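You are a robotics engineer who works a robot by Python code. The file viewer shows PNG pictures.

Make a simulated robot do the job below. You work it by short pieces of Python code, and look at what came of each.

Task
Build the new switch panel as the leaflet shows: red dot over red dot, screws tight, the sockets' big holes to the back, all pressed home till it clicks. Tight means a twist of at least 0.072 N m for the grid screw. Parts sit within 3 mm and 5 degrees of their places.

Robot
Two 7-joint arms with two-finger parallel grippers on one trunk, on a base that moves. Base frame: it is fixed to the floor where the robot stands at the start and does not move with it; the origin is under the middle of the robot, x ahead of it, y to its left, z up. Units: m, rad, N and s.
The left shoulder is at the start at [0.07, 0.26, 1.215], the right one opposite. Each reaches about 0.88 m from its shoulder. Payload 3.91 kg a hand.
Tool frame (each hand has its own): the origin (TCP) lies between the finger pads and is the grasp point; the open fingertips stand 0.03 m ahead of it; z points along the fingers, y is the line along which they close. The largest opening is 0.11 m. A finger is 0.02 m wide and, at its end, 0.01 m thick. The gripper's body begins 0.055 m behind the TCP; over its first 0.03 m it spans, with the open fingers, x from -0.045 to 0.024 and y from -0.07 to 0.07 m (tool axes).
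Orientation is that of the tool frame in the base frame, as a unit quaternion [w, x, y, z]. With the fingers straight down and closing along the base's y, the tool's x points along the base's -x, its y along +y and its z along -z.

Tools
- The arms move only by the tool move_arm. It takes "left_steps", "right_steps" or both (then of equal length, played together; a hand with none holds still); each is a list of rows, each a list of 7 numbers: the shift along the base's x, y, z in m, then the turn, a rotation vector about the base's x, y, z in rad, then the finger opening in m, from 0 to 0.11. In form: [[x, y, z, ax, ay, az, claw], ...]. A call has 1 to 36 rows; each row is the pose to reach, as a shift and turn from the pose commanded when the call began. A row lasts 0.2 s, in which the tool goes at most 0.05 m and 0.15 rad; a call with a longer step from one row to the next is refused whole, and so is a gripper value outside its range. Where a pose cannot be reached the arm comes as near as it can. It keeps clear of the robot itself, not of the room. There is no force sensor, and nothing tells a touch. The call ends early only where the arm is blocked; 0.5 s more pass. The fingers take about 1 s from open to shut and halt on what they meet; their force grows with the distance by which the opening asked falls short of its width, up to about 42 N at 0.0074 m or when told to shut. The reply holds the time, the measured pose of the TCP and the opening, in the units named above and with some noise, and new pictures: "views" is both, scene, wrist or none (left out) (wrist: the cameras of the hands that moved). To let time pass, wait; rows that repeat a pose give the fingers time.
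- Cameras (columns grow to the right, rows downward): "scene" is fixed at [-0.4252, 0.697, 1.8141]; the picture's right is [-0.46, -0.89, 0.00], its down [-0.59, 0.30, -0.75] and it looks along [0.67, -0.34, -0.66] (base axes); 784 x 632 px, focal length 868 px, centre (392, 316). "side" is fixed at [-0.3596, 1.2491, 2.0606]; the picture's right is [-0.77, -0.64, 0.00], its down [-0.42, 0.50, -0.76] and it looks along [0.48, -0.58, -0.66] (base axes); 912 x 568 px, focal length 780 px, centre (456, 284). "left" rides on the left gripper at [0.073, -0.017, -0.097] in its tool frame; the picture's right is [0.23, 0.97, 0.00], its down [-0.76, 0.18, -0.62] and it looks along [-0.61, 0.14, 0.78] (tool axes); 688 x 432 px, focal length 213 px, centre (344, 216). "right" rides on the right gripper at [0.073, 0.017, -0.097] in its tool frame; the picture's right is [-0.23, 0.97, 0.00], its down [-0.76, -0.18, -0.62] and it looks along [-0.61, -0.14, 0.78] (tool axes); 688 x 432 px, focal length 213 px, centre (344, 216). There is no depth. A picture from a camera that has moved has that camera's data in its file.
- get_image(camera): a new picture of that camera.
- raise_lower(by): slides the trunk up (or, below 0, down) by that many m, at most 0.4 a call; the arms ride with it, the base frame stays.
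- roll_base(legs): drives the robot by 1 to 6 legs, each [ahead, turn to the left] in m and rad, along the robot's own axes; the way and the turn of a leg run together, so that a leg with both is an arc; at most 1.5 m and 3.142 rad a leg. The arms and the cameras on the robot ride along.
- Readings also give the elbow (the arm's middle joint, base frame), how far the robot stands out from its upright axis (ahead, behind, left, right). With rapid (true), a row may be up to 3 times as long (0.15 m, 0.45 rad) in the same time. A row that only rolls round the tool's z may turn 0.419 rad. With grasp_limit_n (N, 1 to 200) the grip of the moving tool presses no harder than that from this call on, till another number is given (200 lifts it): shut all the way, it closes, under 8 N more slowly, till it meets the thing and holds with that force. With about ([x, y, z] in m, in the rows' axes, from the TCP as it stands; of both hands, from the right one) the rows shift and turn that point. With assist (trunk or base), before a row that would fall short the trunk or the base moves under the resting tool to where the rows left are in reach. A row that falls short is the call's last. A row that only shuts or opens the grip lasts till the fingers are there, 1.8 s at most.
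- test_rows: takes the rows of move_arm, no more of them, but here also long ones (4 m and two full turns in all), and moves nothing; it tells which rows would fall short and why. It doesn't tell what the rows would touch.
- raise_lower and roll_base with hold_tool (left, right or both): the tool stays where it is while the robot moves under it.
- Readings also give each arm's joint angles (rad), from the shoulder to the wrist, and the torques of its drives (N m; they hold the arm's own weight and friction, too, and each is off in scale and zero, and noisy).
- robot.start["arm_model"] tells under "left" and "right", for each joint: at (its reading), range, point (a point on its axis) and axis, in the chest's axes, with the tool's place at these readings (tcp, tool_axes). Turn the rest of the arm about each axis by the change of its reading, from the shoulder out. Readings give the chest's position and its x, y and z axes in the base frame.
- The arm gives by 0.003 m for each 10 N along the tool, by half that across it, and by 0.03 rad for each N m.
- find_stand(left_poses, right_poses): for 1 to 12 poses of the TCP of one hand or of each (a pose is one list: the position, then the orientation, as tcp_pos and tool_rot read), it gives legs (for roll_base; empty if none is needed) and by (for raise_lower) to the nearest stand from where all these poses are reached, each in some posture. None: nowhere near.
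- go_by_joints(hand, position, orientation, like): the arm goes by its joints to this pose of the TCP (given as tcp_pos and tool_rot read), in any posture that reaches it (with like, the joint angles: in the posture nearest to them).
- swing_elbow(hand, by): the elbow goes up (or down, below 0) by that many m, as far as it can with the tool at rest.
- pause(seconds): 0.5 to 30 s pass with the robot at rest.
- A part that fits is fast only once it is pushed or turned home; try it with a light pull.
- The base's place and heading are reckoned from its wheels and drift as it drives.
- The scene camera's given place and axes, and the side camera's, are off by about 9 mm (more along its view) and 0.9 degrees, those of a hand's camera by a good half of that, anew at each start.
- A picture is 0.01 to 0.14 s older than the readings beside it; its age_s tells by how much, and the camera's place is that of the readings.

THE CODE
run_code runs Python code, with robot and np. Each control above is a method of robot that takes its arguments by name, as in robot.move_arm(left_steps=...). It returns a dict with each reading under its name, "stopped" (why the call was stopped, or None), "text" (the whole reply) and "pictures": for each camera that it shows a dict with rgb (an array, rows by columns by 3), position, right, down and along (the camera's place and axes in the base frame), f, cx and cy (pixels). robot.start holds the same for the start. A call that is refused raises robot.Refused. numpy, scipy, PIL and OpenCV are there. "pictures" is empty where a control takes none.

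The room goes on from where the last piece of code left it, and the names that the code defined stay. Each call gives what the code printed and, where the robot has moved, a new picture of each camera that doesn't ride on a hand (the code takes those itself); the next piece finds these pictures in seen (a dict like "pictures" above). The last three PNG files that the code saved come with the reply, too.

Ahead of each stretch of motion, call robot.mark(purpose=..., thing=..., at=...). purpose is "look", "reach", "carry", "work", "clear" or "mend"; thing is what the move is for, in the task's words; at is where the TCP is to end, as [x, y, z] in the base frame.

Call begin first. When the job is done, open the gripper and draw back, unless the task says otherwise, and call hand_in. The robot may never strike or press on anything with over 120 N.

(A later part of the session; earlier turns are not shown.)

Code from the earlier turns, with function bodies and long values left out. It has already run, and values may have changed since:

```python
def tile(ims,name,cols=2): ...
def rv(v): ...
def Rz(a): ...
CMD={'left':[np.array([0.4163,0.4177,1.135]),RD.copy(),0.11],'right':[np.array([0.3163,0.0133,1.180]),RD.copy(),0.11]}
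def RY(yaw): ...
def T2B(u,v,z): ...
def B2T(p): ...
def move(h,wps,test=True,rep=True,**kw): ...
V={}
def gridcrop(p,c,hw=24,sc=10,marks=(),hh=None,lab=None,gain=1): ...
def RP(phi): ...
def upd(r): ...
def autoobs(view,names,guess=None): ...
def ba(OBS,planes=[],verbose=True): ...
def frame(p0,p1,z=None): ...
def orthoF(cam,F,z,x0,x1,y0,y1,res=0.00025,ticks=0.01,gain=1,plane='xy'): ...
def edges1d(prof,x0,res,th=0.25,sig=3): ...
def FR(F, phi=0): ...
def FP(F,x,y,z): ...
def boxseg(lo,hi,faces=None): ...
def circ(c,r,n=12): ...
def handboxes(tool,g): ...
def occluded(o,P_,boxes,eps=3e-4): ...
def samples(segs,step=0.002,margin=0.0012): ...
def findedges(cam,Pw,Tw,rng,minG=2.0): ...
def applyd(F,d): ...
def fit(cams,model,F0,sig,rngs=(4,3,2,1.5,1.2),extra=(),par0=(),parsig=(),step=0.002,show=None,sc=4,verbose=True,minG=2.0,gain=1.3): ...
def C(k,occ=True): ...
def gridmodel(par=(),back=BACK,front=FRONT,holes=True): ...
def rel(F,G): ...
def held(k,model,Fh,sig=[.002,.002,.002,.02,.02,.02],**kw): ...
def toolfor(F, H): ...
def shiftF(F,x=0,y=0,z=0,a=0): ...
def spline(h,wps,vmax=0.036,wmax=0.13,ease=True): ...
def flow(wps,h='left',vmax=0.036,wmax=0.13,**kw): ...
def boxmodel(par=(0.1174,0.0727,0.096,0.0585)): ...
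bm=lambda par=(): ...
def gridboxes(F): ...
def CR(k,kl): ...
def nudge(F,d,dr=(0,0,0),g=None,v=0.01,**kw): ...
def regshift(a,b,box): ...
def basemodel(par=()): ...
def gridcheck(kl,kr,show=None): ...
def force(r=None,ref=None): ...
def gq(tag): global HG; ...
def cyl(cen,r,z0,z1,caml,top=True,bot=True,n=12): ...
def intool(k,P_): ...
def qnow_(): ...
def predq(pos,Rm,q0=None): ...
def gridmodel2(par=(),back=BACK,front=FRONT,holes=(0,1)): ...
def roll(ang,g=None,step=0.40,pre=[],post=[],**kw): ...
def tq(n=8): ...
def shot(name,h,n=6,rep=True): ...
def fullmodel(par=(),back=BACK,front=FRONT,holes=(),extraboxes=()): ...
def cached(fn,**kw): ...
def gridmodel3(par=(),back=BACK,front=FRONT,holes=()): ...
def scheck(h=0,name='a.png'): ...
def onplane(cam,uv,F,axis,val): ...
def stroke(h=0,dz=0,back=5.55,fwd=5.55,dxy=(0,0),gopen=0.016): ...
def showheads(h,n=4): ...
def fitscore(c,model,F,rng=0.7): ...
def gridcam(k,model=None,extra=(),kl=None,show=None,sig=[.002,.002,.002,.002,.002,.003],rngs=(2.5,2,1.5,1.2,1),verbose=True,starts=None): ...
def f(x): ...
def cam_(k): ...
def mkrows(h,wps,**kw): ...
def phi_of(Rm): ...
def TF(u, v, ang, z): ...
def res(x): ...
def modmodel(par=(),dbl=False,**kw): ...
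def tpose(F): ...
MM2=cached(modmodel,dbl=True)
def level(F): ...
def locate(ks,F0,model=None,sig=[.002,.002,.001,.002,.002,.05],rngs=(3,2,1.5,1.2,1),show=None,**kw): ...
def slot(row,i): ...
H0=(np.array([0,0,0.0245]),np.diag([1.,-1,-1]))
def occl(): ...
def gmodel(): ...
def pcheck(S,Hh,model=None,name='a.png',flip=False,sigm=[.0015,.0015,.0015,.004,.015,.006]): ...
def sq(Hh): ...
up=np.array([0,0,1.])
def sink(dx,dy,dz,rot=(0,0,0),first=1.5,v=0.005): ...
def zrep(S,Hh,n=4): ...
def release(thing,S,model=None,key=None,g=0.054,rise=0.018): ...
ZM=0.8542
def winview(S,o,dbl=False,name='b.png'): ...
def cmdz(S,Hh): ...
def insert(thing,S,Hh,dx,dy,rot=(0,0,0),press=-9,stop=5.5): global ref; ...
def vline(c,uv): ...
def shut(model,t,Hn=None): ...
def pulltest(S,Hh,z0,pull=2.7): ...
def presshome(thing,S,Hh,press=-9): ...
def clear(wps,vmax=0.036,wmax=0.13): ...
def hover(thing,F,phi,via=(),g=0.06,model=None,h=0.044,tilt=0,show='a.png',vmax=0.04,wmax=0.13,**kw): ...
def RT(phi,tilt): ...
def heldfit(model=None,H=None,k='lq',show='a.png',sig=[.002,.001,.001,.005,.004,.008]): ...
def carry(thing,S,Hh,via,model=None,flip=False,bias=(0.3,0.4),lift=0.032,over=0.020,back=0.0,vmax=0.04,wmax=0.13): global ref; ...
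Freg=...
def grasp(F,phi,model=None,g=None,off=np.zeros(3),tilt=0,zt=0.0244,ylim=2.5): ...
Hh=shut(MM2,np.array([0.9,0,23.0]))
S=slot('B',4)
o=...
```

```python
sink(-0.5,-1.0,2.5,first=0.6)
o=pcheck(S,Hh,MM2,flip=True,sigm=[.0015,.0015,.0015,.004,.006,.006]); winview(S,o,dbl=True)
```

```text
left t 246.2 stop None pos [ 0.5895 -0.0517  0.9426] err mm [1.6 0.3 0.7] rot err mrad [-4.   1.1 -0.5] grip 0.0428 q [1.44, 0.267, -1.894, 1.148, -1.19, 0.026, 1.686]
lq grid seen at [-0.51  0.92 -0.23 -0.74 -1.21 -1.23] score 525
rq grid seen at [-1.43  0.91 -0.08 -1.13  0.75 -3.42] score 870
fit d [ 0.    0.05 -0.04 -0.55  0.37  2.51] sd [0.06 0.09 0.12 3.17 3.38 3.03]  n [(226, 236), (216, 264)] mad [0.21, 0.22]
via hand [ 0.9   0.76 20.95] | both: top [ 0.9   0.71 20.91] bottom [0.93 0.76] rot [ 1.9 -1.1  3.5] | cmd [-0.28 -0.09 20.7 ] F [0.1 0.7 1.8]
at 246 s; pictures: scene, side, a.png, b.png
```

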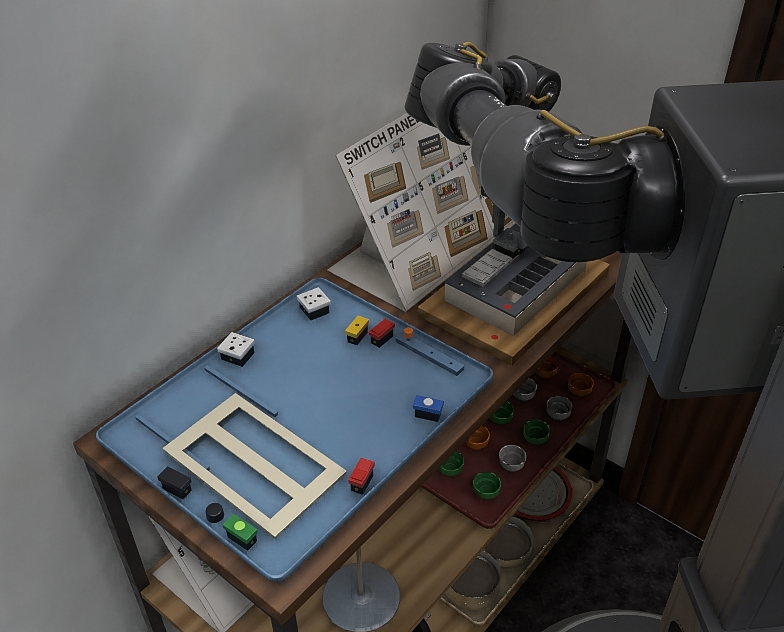

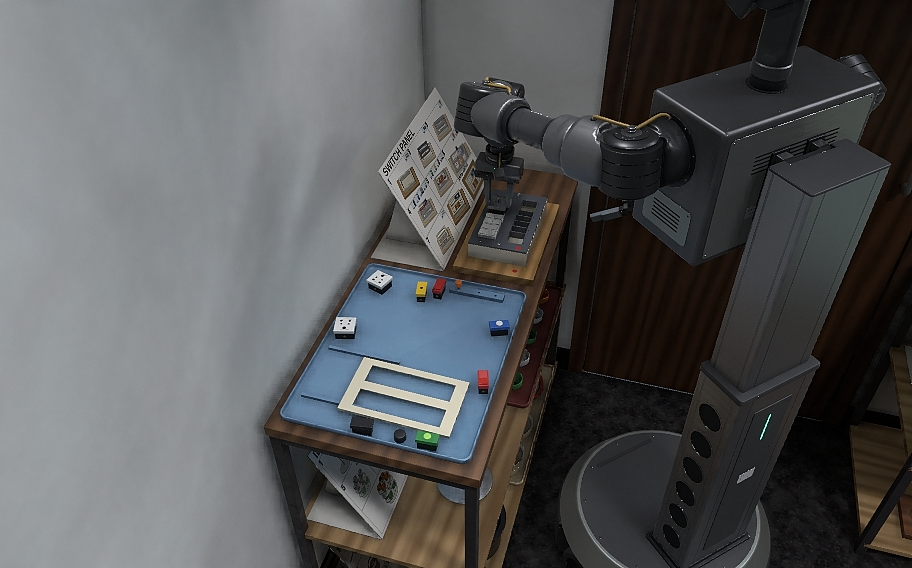

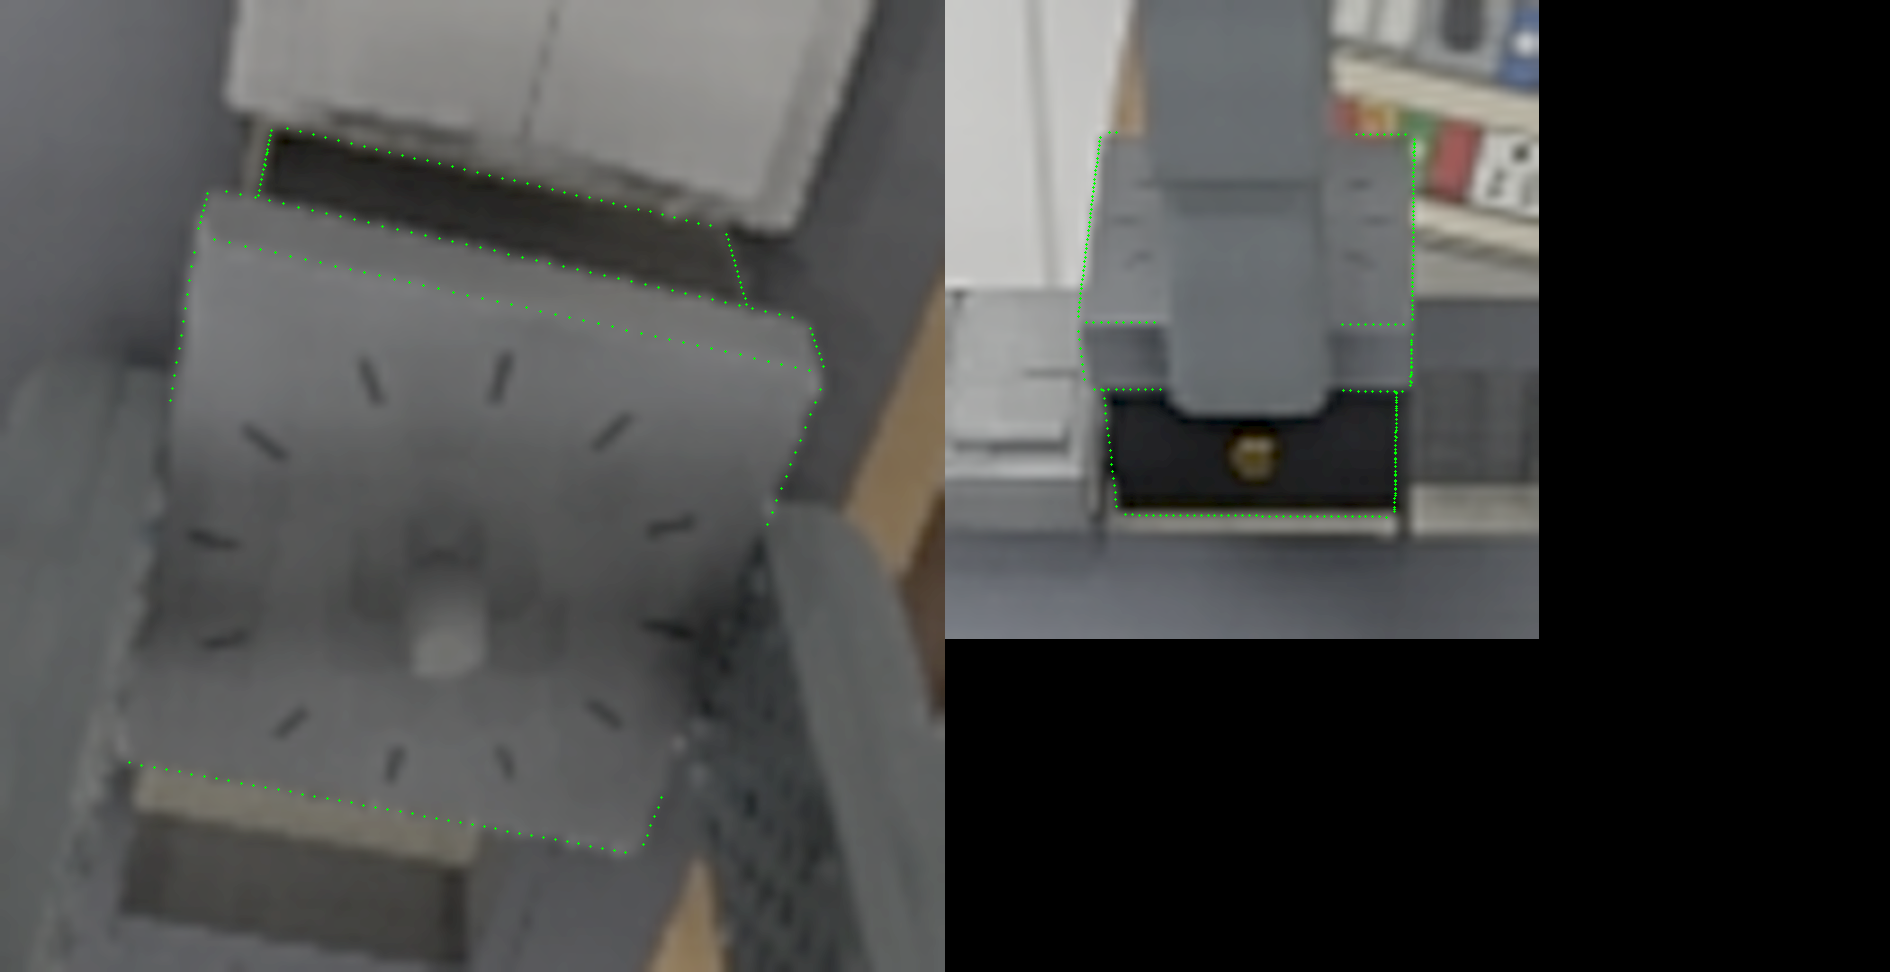

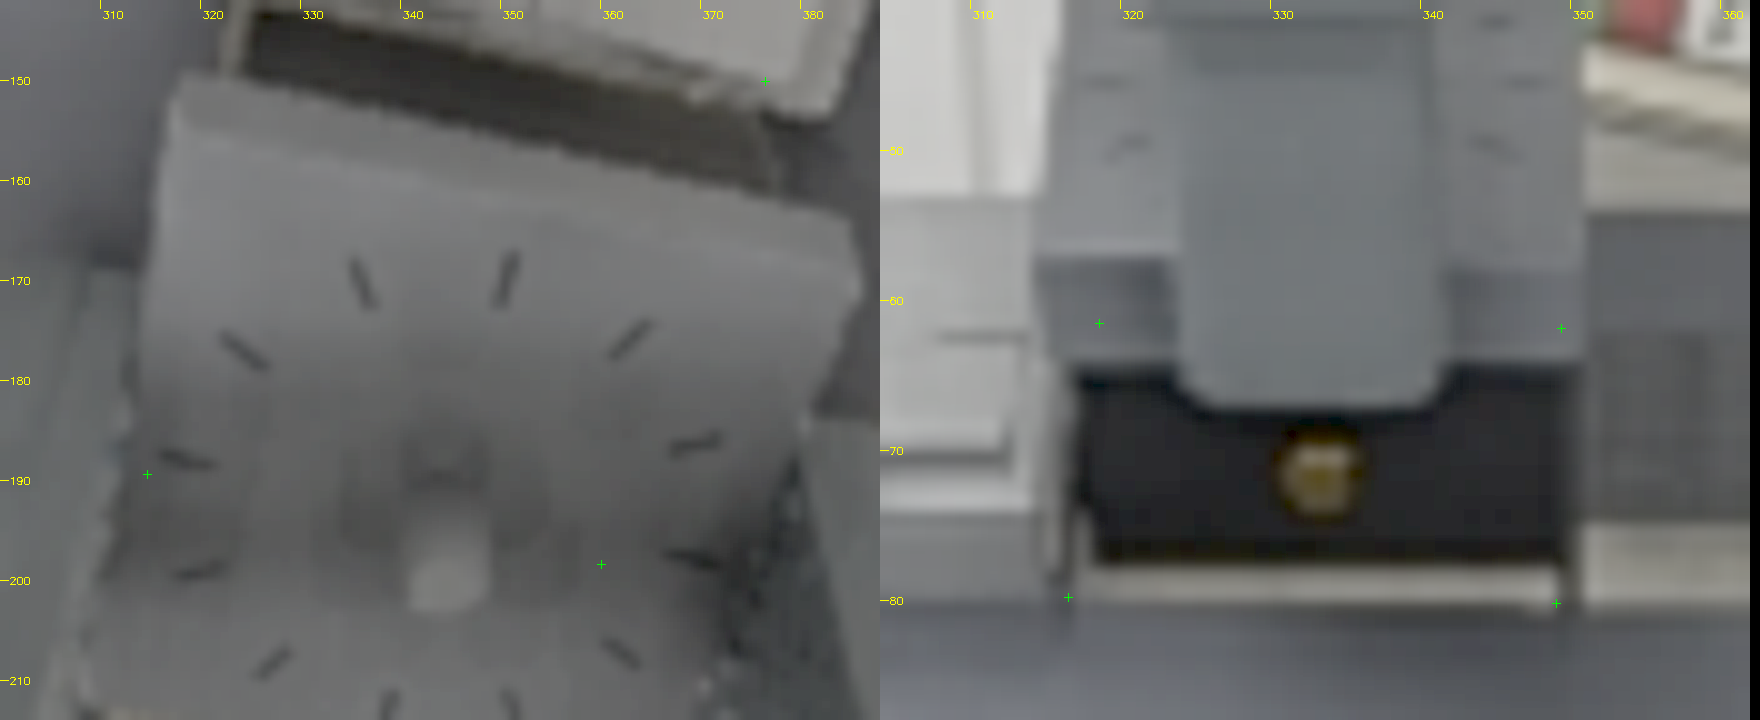

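```python
sink(-0.5,-0.3,5,first=0.4,v=0.003); z=zrep(S,Hh)
assert z[0]-z[1]<2.4 and z[2]<7
insert('grey regulator',S,Hh,0.35,0.5,press=-10)
```

```text
left t 247.2 stop None pos [ 0.5891 -0.0516  0.9379] err mm [1.6 0.  1. ] rot err mrad [-4.   1.1 -0.5] grip 0.0428 q [1.431, 0.265, -1.895, 1.145, -1.183, 0.023, 1.684]
  top read [ 0.19  1.35 16.52] cmd [-0.78 -0.39 15.7 ] F [-0.3  0.7  1.5] w 0.0428
left t 248.1 stop None pos [ 0.5882 -0.0516  0.9258] err mm [ 0.1  0.2 -0.9] rot err mrad [-1.2  1.7 -3.2] grip 0.0428 q [1.412, 0.257, -1.902, 1.117, -1.168, 0.021, 1.669]
  top read [-0.66 -0.03  5.21] cmd [-0.43  0.11  5.5 ] F [-1.2  0.5  2.2] w 0.0428
  top read [-0.62  0.45  0.25] cmd [ -0.43   0.11 -10.  ] F [-1.9  3.2 17.9] w 0.0428
  top read [-0.61  0.45  0.25] cmd [-0.43  0.11  2.87] F [-2.3  2.4 -3.8] w 0.0428
at 250 s; pictures: scene, side, a.png
```

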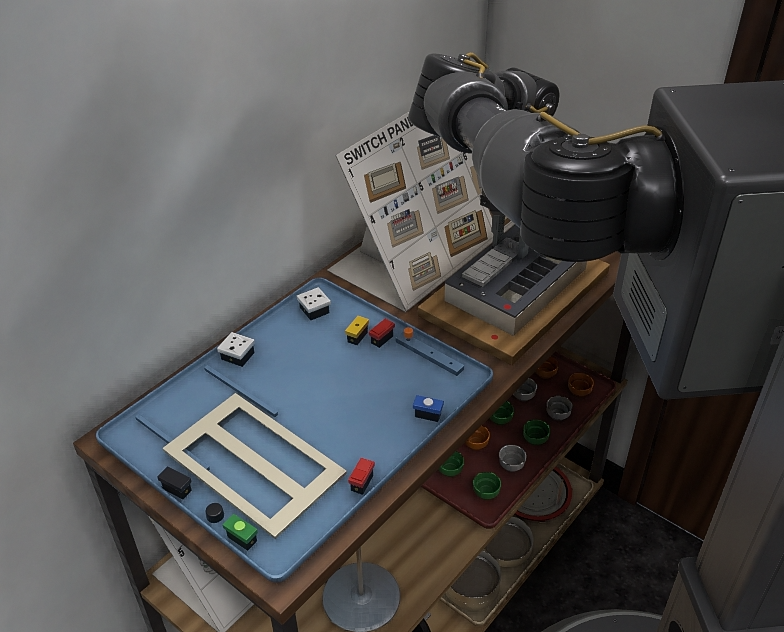

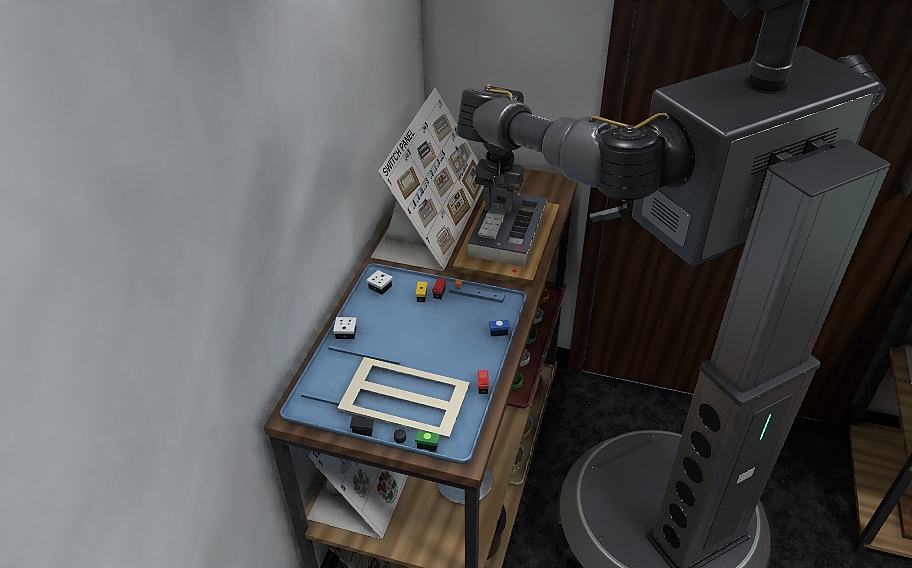

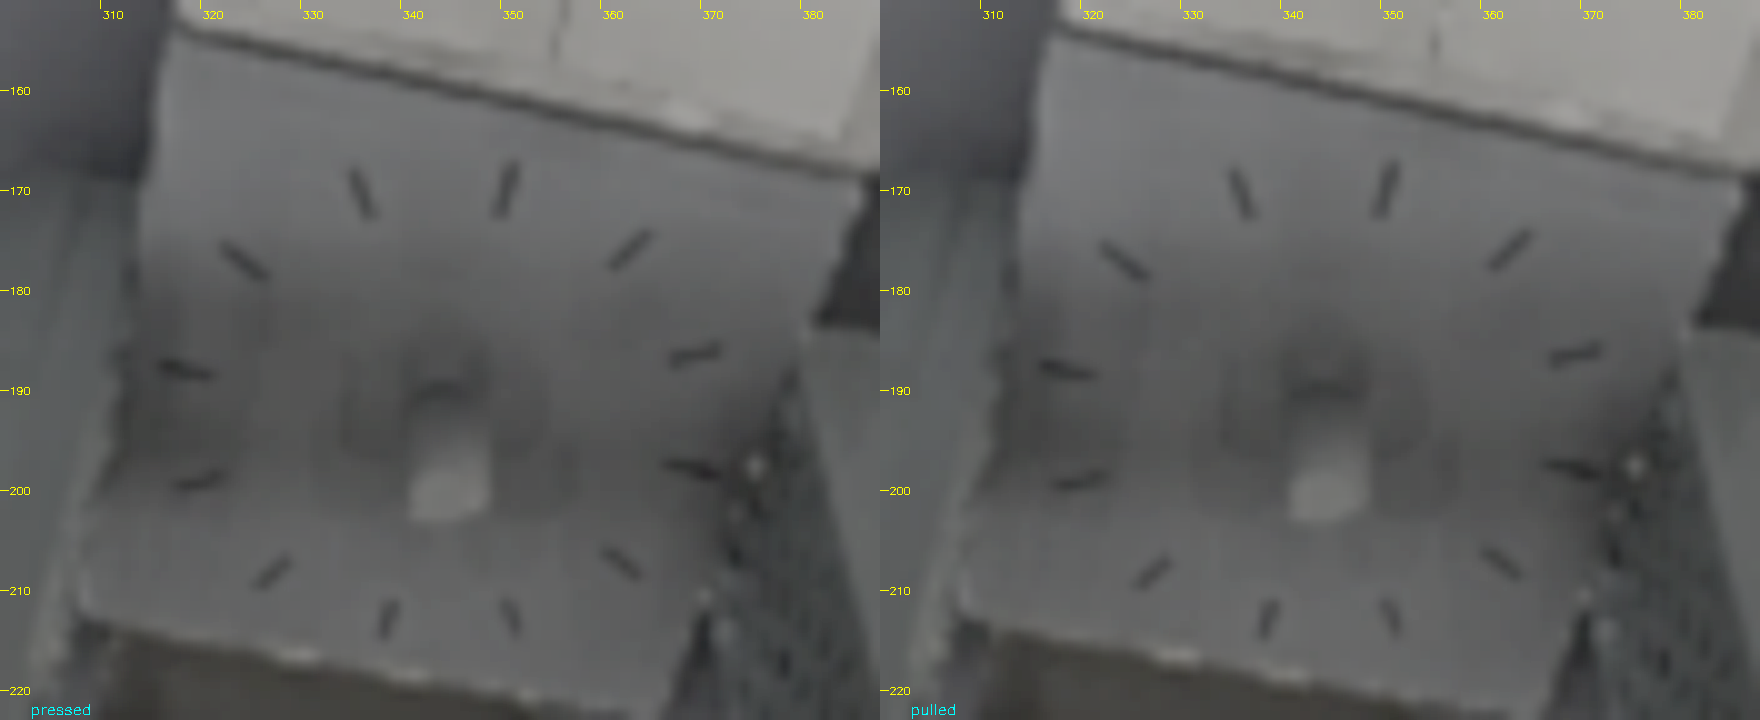

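```python
release('grey regulator',S,MM2,key=('B',4))
Fbl=TF(-0.0783,0.4276,112.4,ZM)
Fbl=hover('blue module',Fbl,180,via=[(T2B(0.20,0.512,0.952),RP(182),0.056),(T2B(0.02,0.455,0.942),RP(196),0.057)],g=0.057)
```

```text
rows 11 wall mm 236.5 leaflet mm 105.8
left t 255.1 stop None pos [0.3597 0.2434 0.8984] err mm [-1.2  1.1  0.2] rot err mrad [-0.4  4.5  2.7] grip 0.0559 q [1.154, 1.115, -1.939, 2.26, -1.063, -0.595, 2.203]
lq tool-cmd mm [-1.1   0.92  0.18] mrad [-0.2  4.   2. ] meas-cam [-0.22  0.34  0.05]
fit d [-0.91 -0.78 -0.05 -0.18 -0.31  0.34] sd [0.17 0.08 0.35 1.94 1.86 4.47]  n [(251, 251)] mad [0.13]
pose ([-0.0788, 0.4265, 0.8541], 112.42)
elbow [-0.2565  0.5529  1.2649]
at 255 s; pictures: scene, side, a.png, b.png
```

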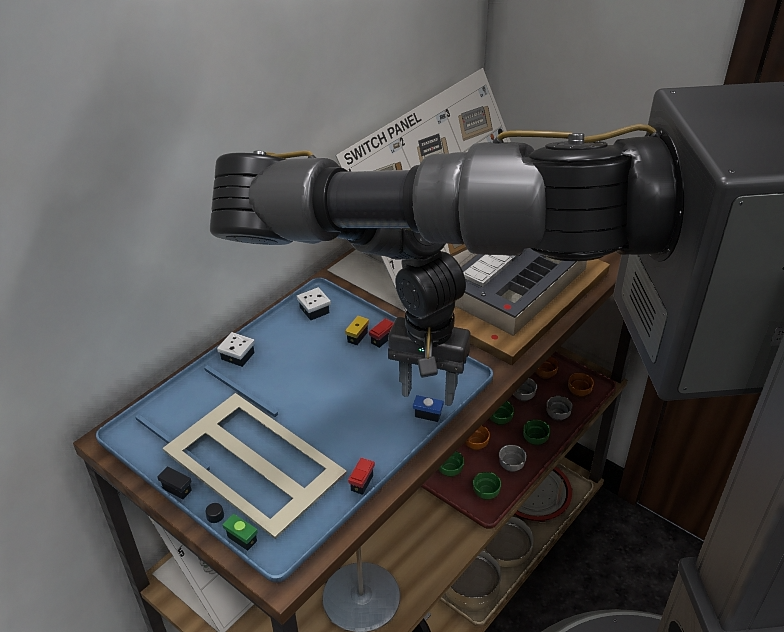

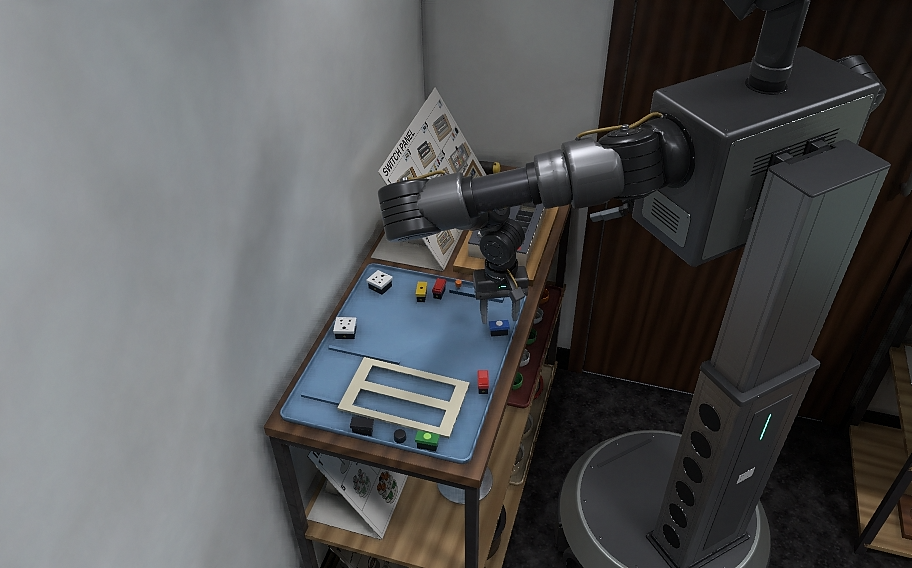

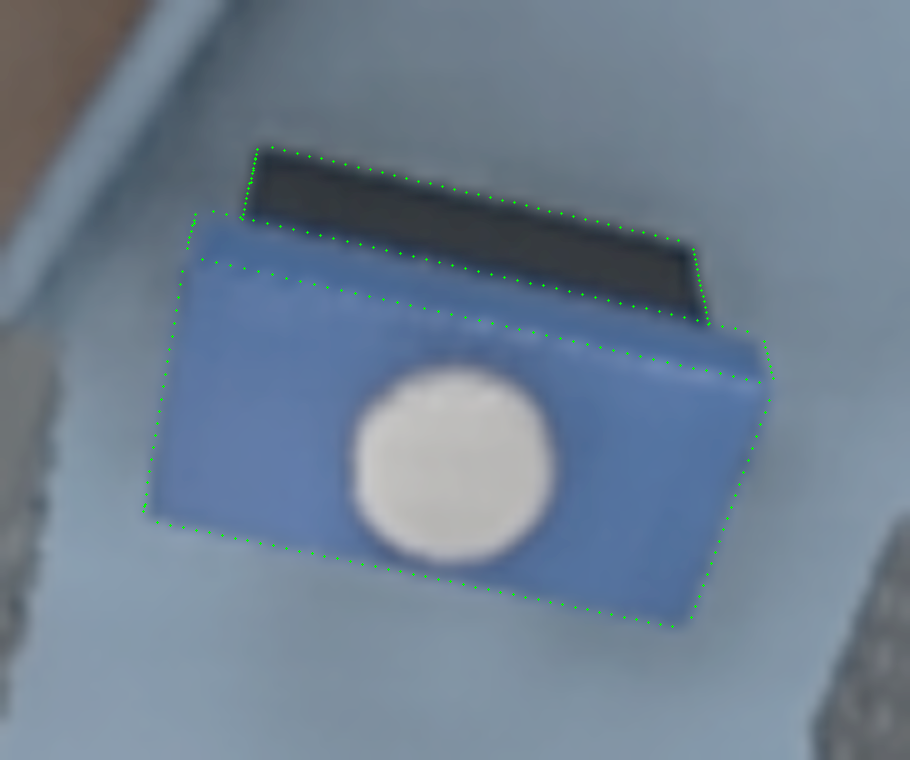

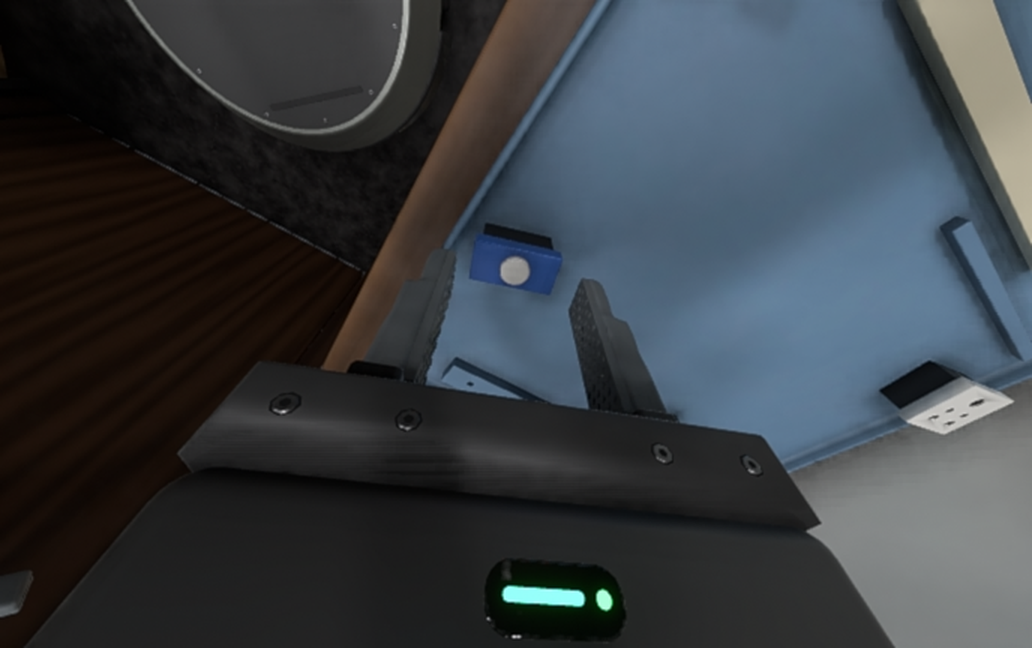

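```python
Hh=grasp(Fbl,180)
S=slot('B',5)
o=carry('blue module',S,Hh,[(T2B(0.0,0.445,0.942),RP(198)),(T2B(0.20,0.497,0.975),RP(186))],flip=True,bias=(-0.2,0.4),over=0.027)
winview(S,o)
```

```text
left t 256.8 stop None pos [0.3606 0.2433 0.8793] err mm [0.9 0.9 1.2] rot err mrad [-0.4  4.5  2.4] grip 0.0559 q [1.117, 1.1, -1.967, 2.201, -0.981, -0.614, 2.135]
fit d [ 0.51  0.67 -0.03 -0.17 -0.49  1.42] sd [0.17 0.07 0.29 1.93 1.88 4.45]  n [(248, 249)] mad [0.15]
pose ([-0.0786, 0.4273, 0.8541], 112.5)
in tool [-1.1  -0.73 24.65]
left t 257.9 stop None pos [0.3606 0.2434 0.8792] err mm [0.9 1.  1.1] rot err mrad [-0.4  4.5  2.4] grip 0.0427 q [1.117, 1.1, -1.967, 2.201, -0.981, -0.613, 2.135]
fit d [-0.19  0.2   0.03  0.39  1.61  0.97] sd [0.23 0.14 0.4  4.59 3.33 4.54]  n [(193, 193)] mad [0.15]
held at [-1.29 -0.2  24.63] rot [ 0.4 -1.6 -1. ]
rows 15 wall mm 235.2 leaflet mm 103.3
left t 261.7 stop None pos [ 0.6006 -0.0793  0.9459] err mm [-0.2  1.8 -0.1] rot err mrad [ 1.  -1.   2.3] grip 0.0427 q [1.468, 0.159, -1.981, 1.002, -1.155, 0.134, 1.674]
elbow [0.0971 0.4866 1.2999]
lq grid seen at [-0.23  1.16 -0.54 -0.94  1.82  0.46] score 472
rq grid seen at [-1.58  1.3  -0.4  -0.68  0.56 -2.85] score 801
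fit d [ 0.08  0.11  0.59 -1.12 -4.47 -3.88] sd [0.14 0.14 0.22 3.79 5.33 4.3 ]  n [(154, 159), (57, 57)] mad [0.28, 0.52]
via hand [-1.25  0.3  24.37] | both: top [-1.33  0.18 24.96] bottom [-1.45  0.29] rot [ 3.8  4.4 -0.9] | cmd [-0.18  0.41 23.2 ] F [0. 0. 0.]
at 262 s; pictures: scene, side, a.png, b.png
```

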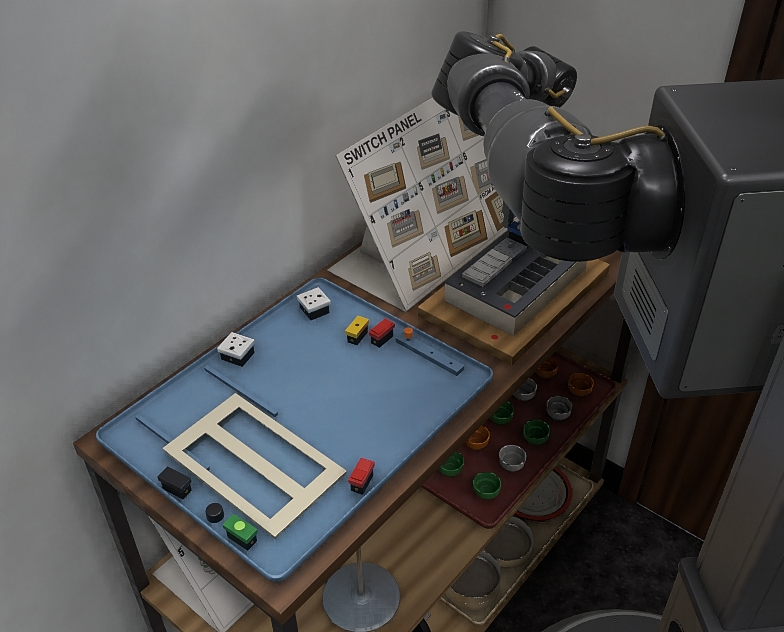

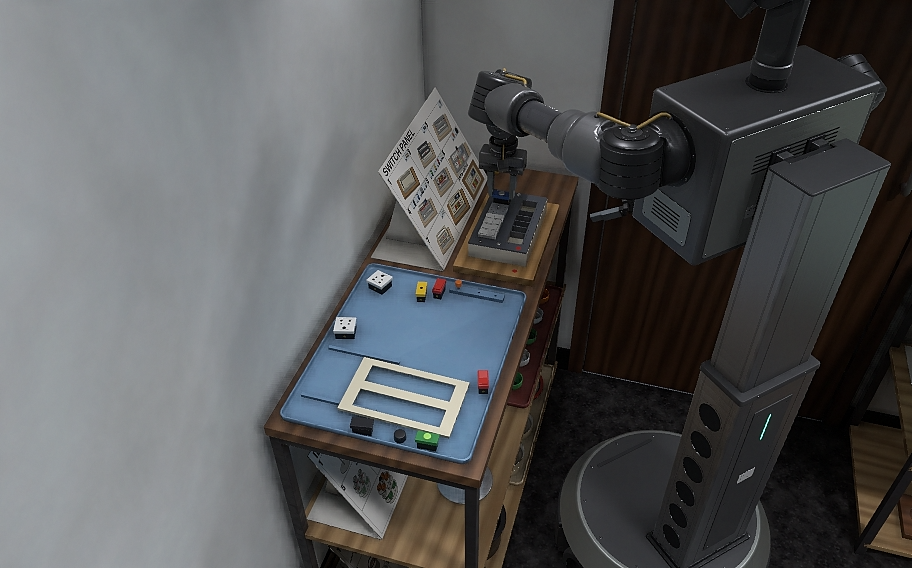

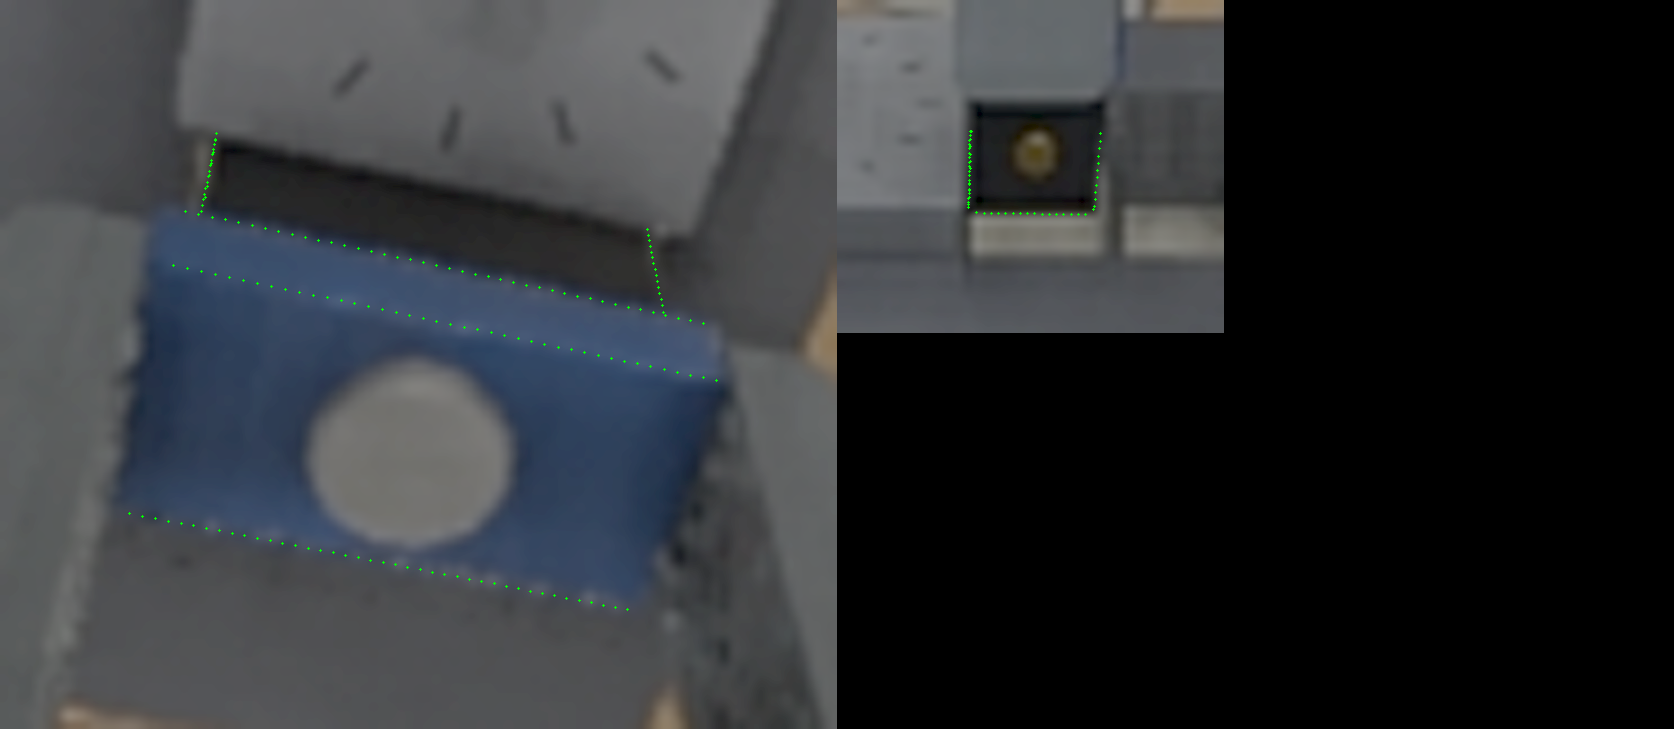

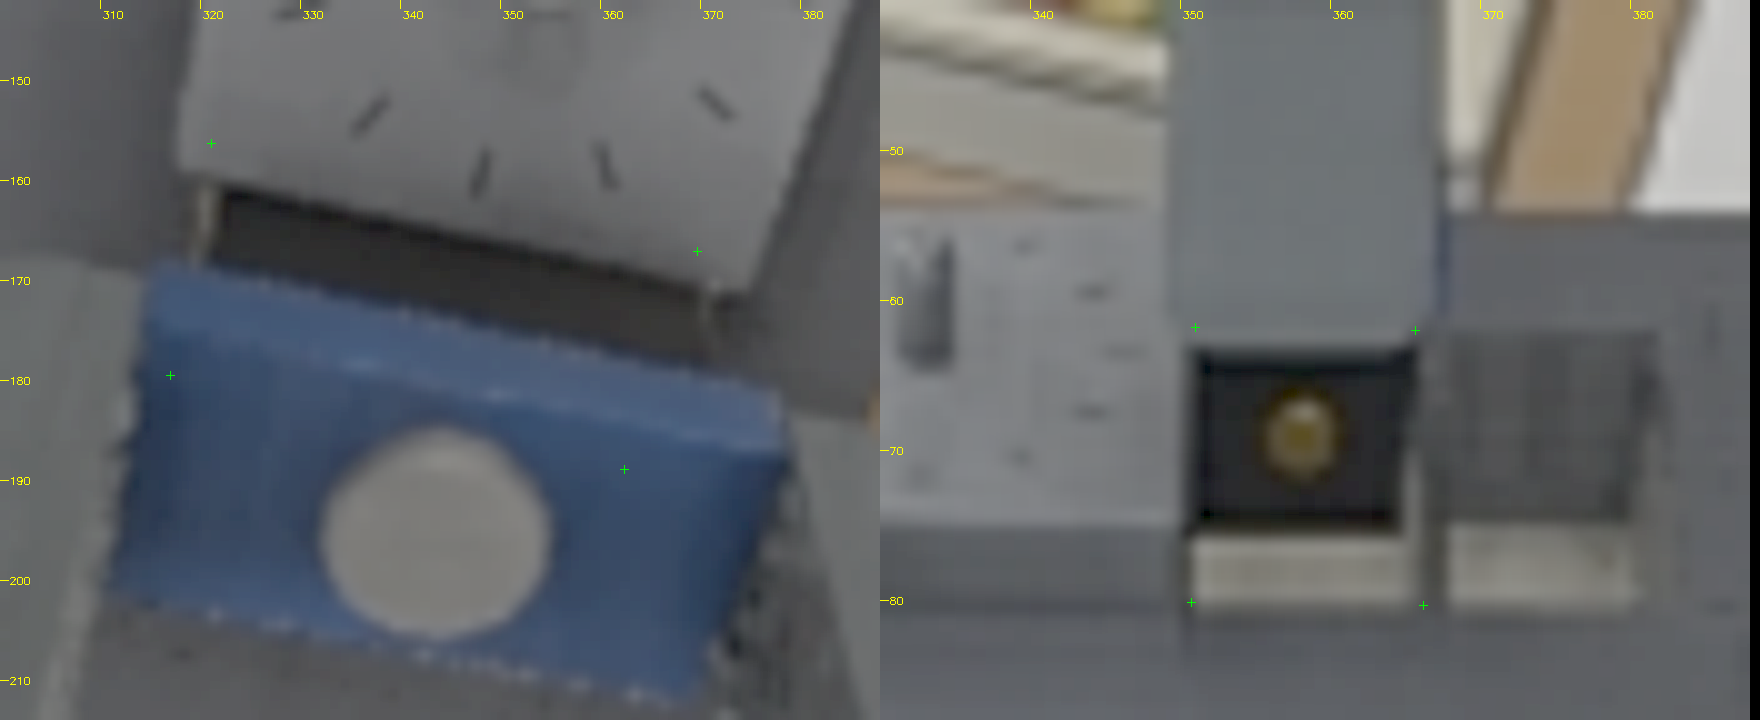

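```python
insert('blue module',S,Hh,0.85,0.0)
```

```text
left t 262.8 stop None pos [ 0.6017 -0.0809  0.9291] err mm [0.6 1.  0.8] rot err mrad [ 1.5 -3.8  2.3] grip 0.0427 q [1.435, 0.136, -1.993, 0.944, -1.133, 0.138, 1.648]
  top read [0.1  1.26 6.94] cmd [0.67 0.41 5.5 ] F [-0.2  0.2  2.5] w 0.0427
  top read [ 1.46  1.55 -0.73] cmd [ 0.67  0.41 -9.  ] F [-0.2  1.5 15.2] w 0.0427
  top read [ 1.44  1.54 -0.63] cmd [0.67 0.41 2.19] F [ 1.3 -1.7 -6.5] w 0.0427
at 264 s; pictures: scene, side, a.png
```

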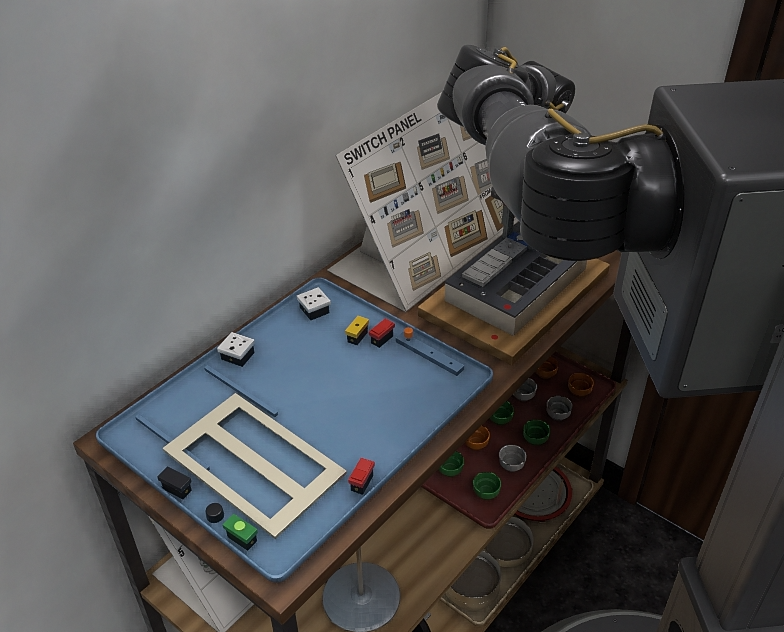

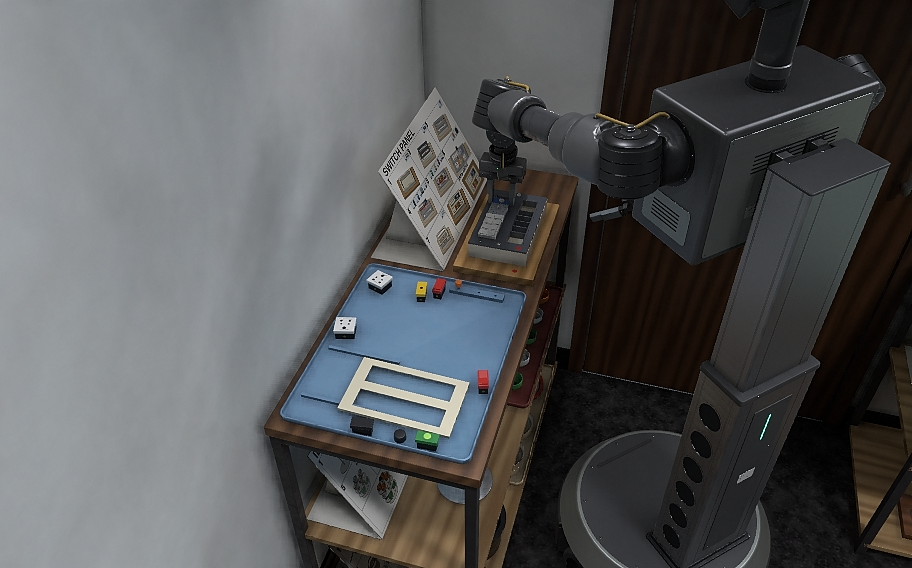

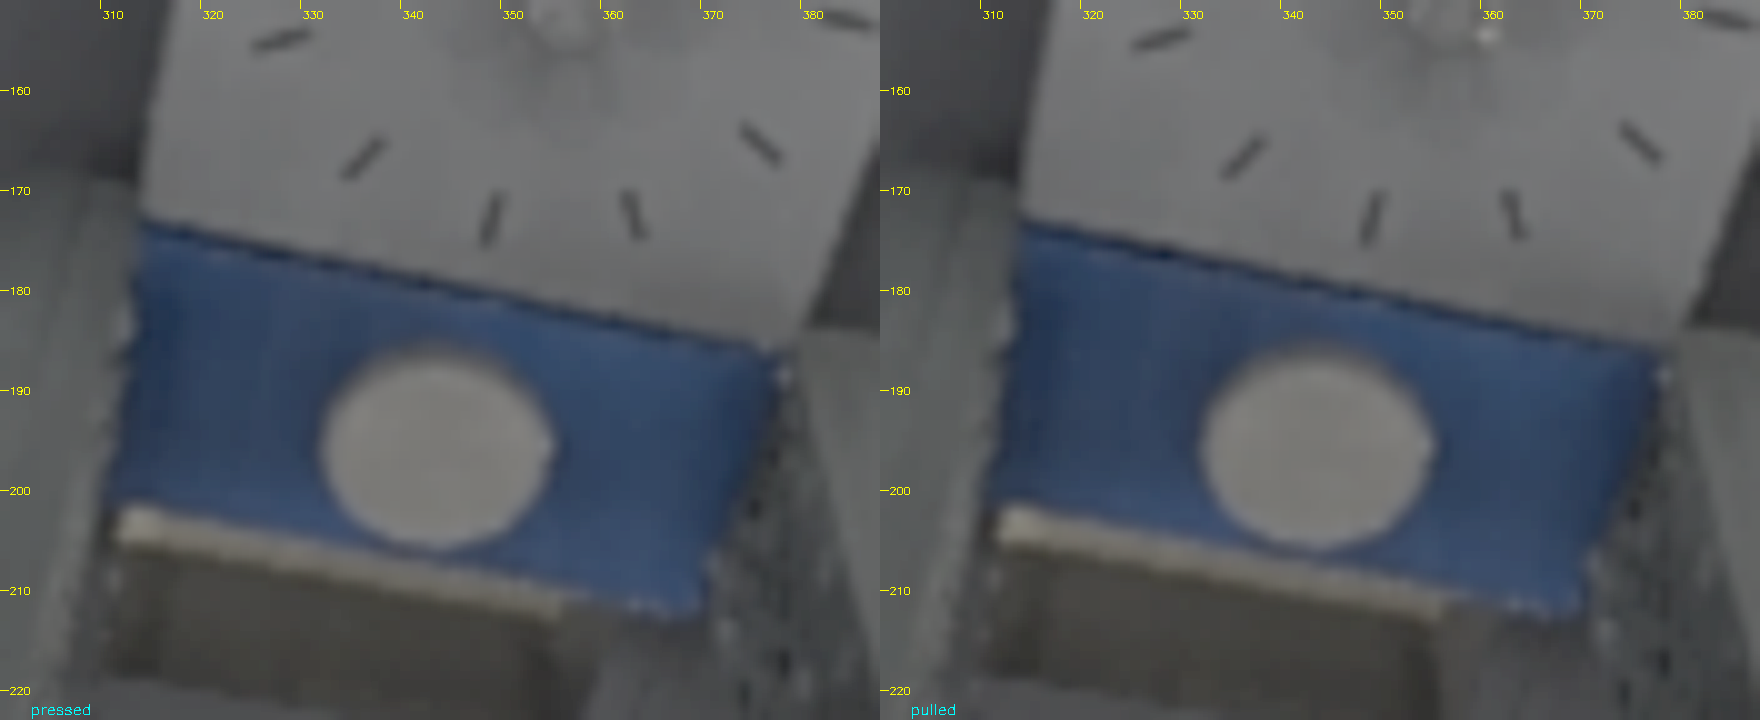

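```python
KA=[k for k in V if k.startswith('lq') and k!='lq' and abs(B2T(V[k]['tp'][0])[0]+0.398)<0.01][0]; print(KA)
Fk=locate([KA],TF(-0.416,0.618,98,ZM),sig=[.003,.003,.001,.002,.002,.06],rngs=(4,3,2,1.5,1.2,1))
Fg=locate([KA],TF(-0.416,0.487,90,ZM),sig=[.003,.003,.001,.002,.002,.06],rngs=(4,3,2,1.5,1.2,1))
release('blue module',S,key=('B',5),rise=0.022)
Fk=hover('black blank',(Fk[0]*[1,1,0]+[0,0,ZM],Fk[1]),180,via=[(T2B(0.23,0.523,0.958),RP(180),0.056),(T2B(-0.20,0.58,0.948),RP(185),0.057)],g=0.058,vmax=0.044)
```

```text
lq39
fit d [-0.34  2.76 -0.32  0.45 -0.6   2.64] sd [0.31 0.34 0.44 1.89 1.91 5.33]  n [(284, 297)] mad [0.23]
pose ([-0.4167, 0.6207, 0.8539], 98.15)
fit d [ 0.39  0.26  0.02 -0.96 -0.69 55.66] sd [0.28 0.81 0.48 1.87 1.89 5.11]  n [(295, 308)] mad [0.19]
pose ([-0.4156, 0.4873, 0.8542], 93.19)
rows 19 wall mm 127.6 leaflet mm 87.2
left t 270.4 stop None pos [0.4007 0.6301 0.8966] err mm [-2.3  0.4 -1.6] rot err mrad [ 1.7 -1.  -1.1] grip 0.0578 q [1.395, 1.682, -2.297, 1.372, -0.682, 0.173, 0.696]
lq tool-cmd mm [-1.58  0.37 -0.43] mrad [ 2.4 -3.1 -1.3] meas-cam [-1.5   0.13 -2.34]
fit d [-0.54 -0.17 -0.26  0.06  0.9  13.38] sd [0.19 0.08 0.4  1.93 1.86 5.2 ]  n [(248, 255)] mad [0.17]
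pose ([-0.4172, 0.6204, 0.8539], 98.92)
elbow [-0.4292  0.4536  1.3342]
at 270 s; pictures: scene, side, a.png, b.png
```

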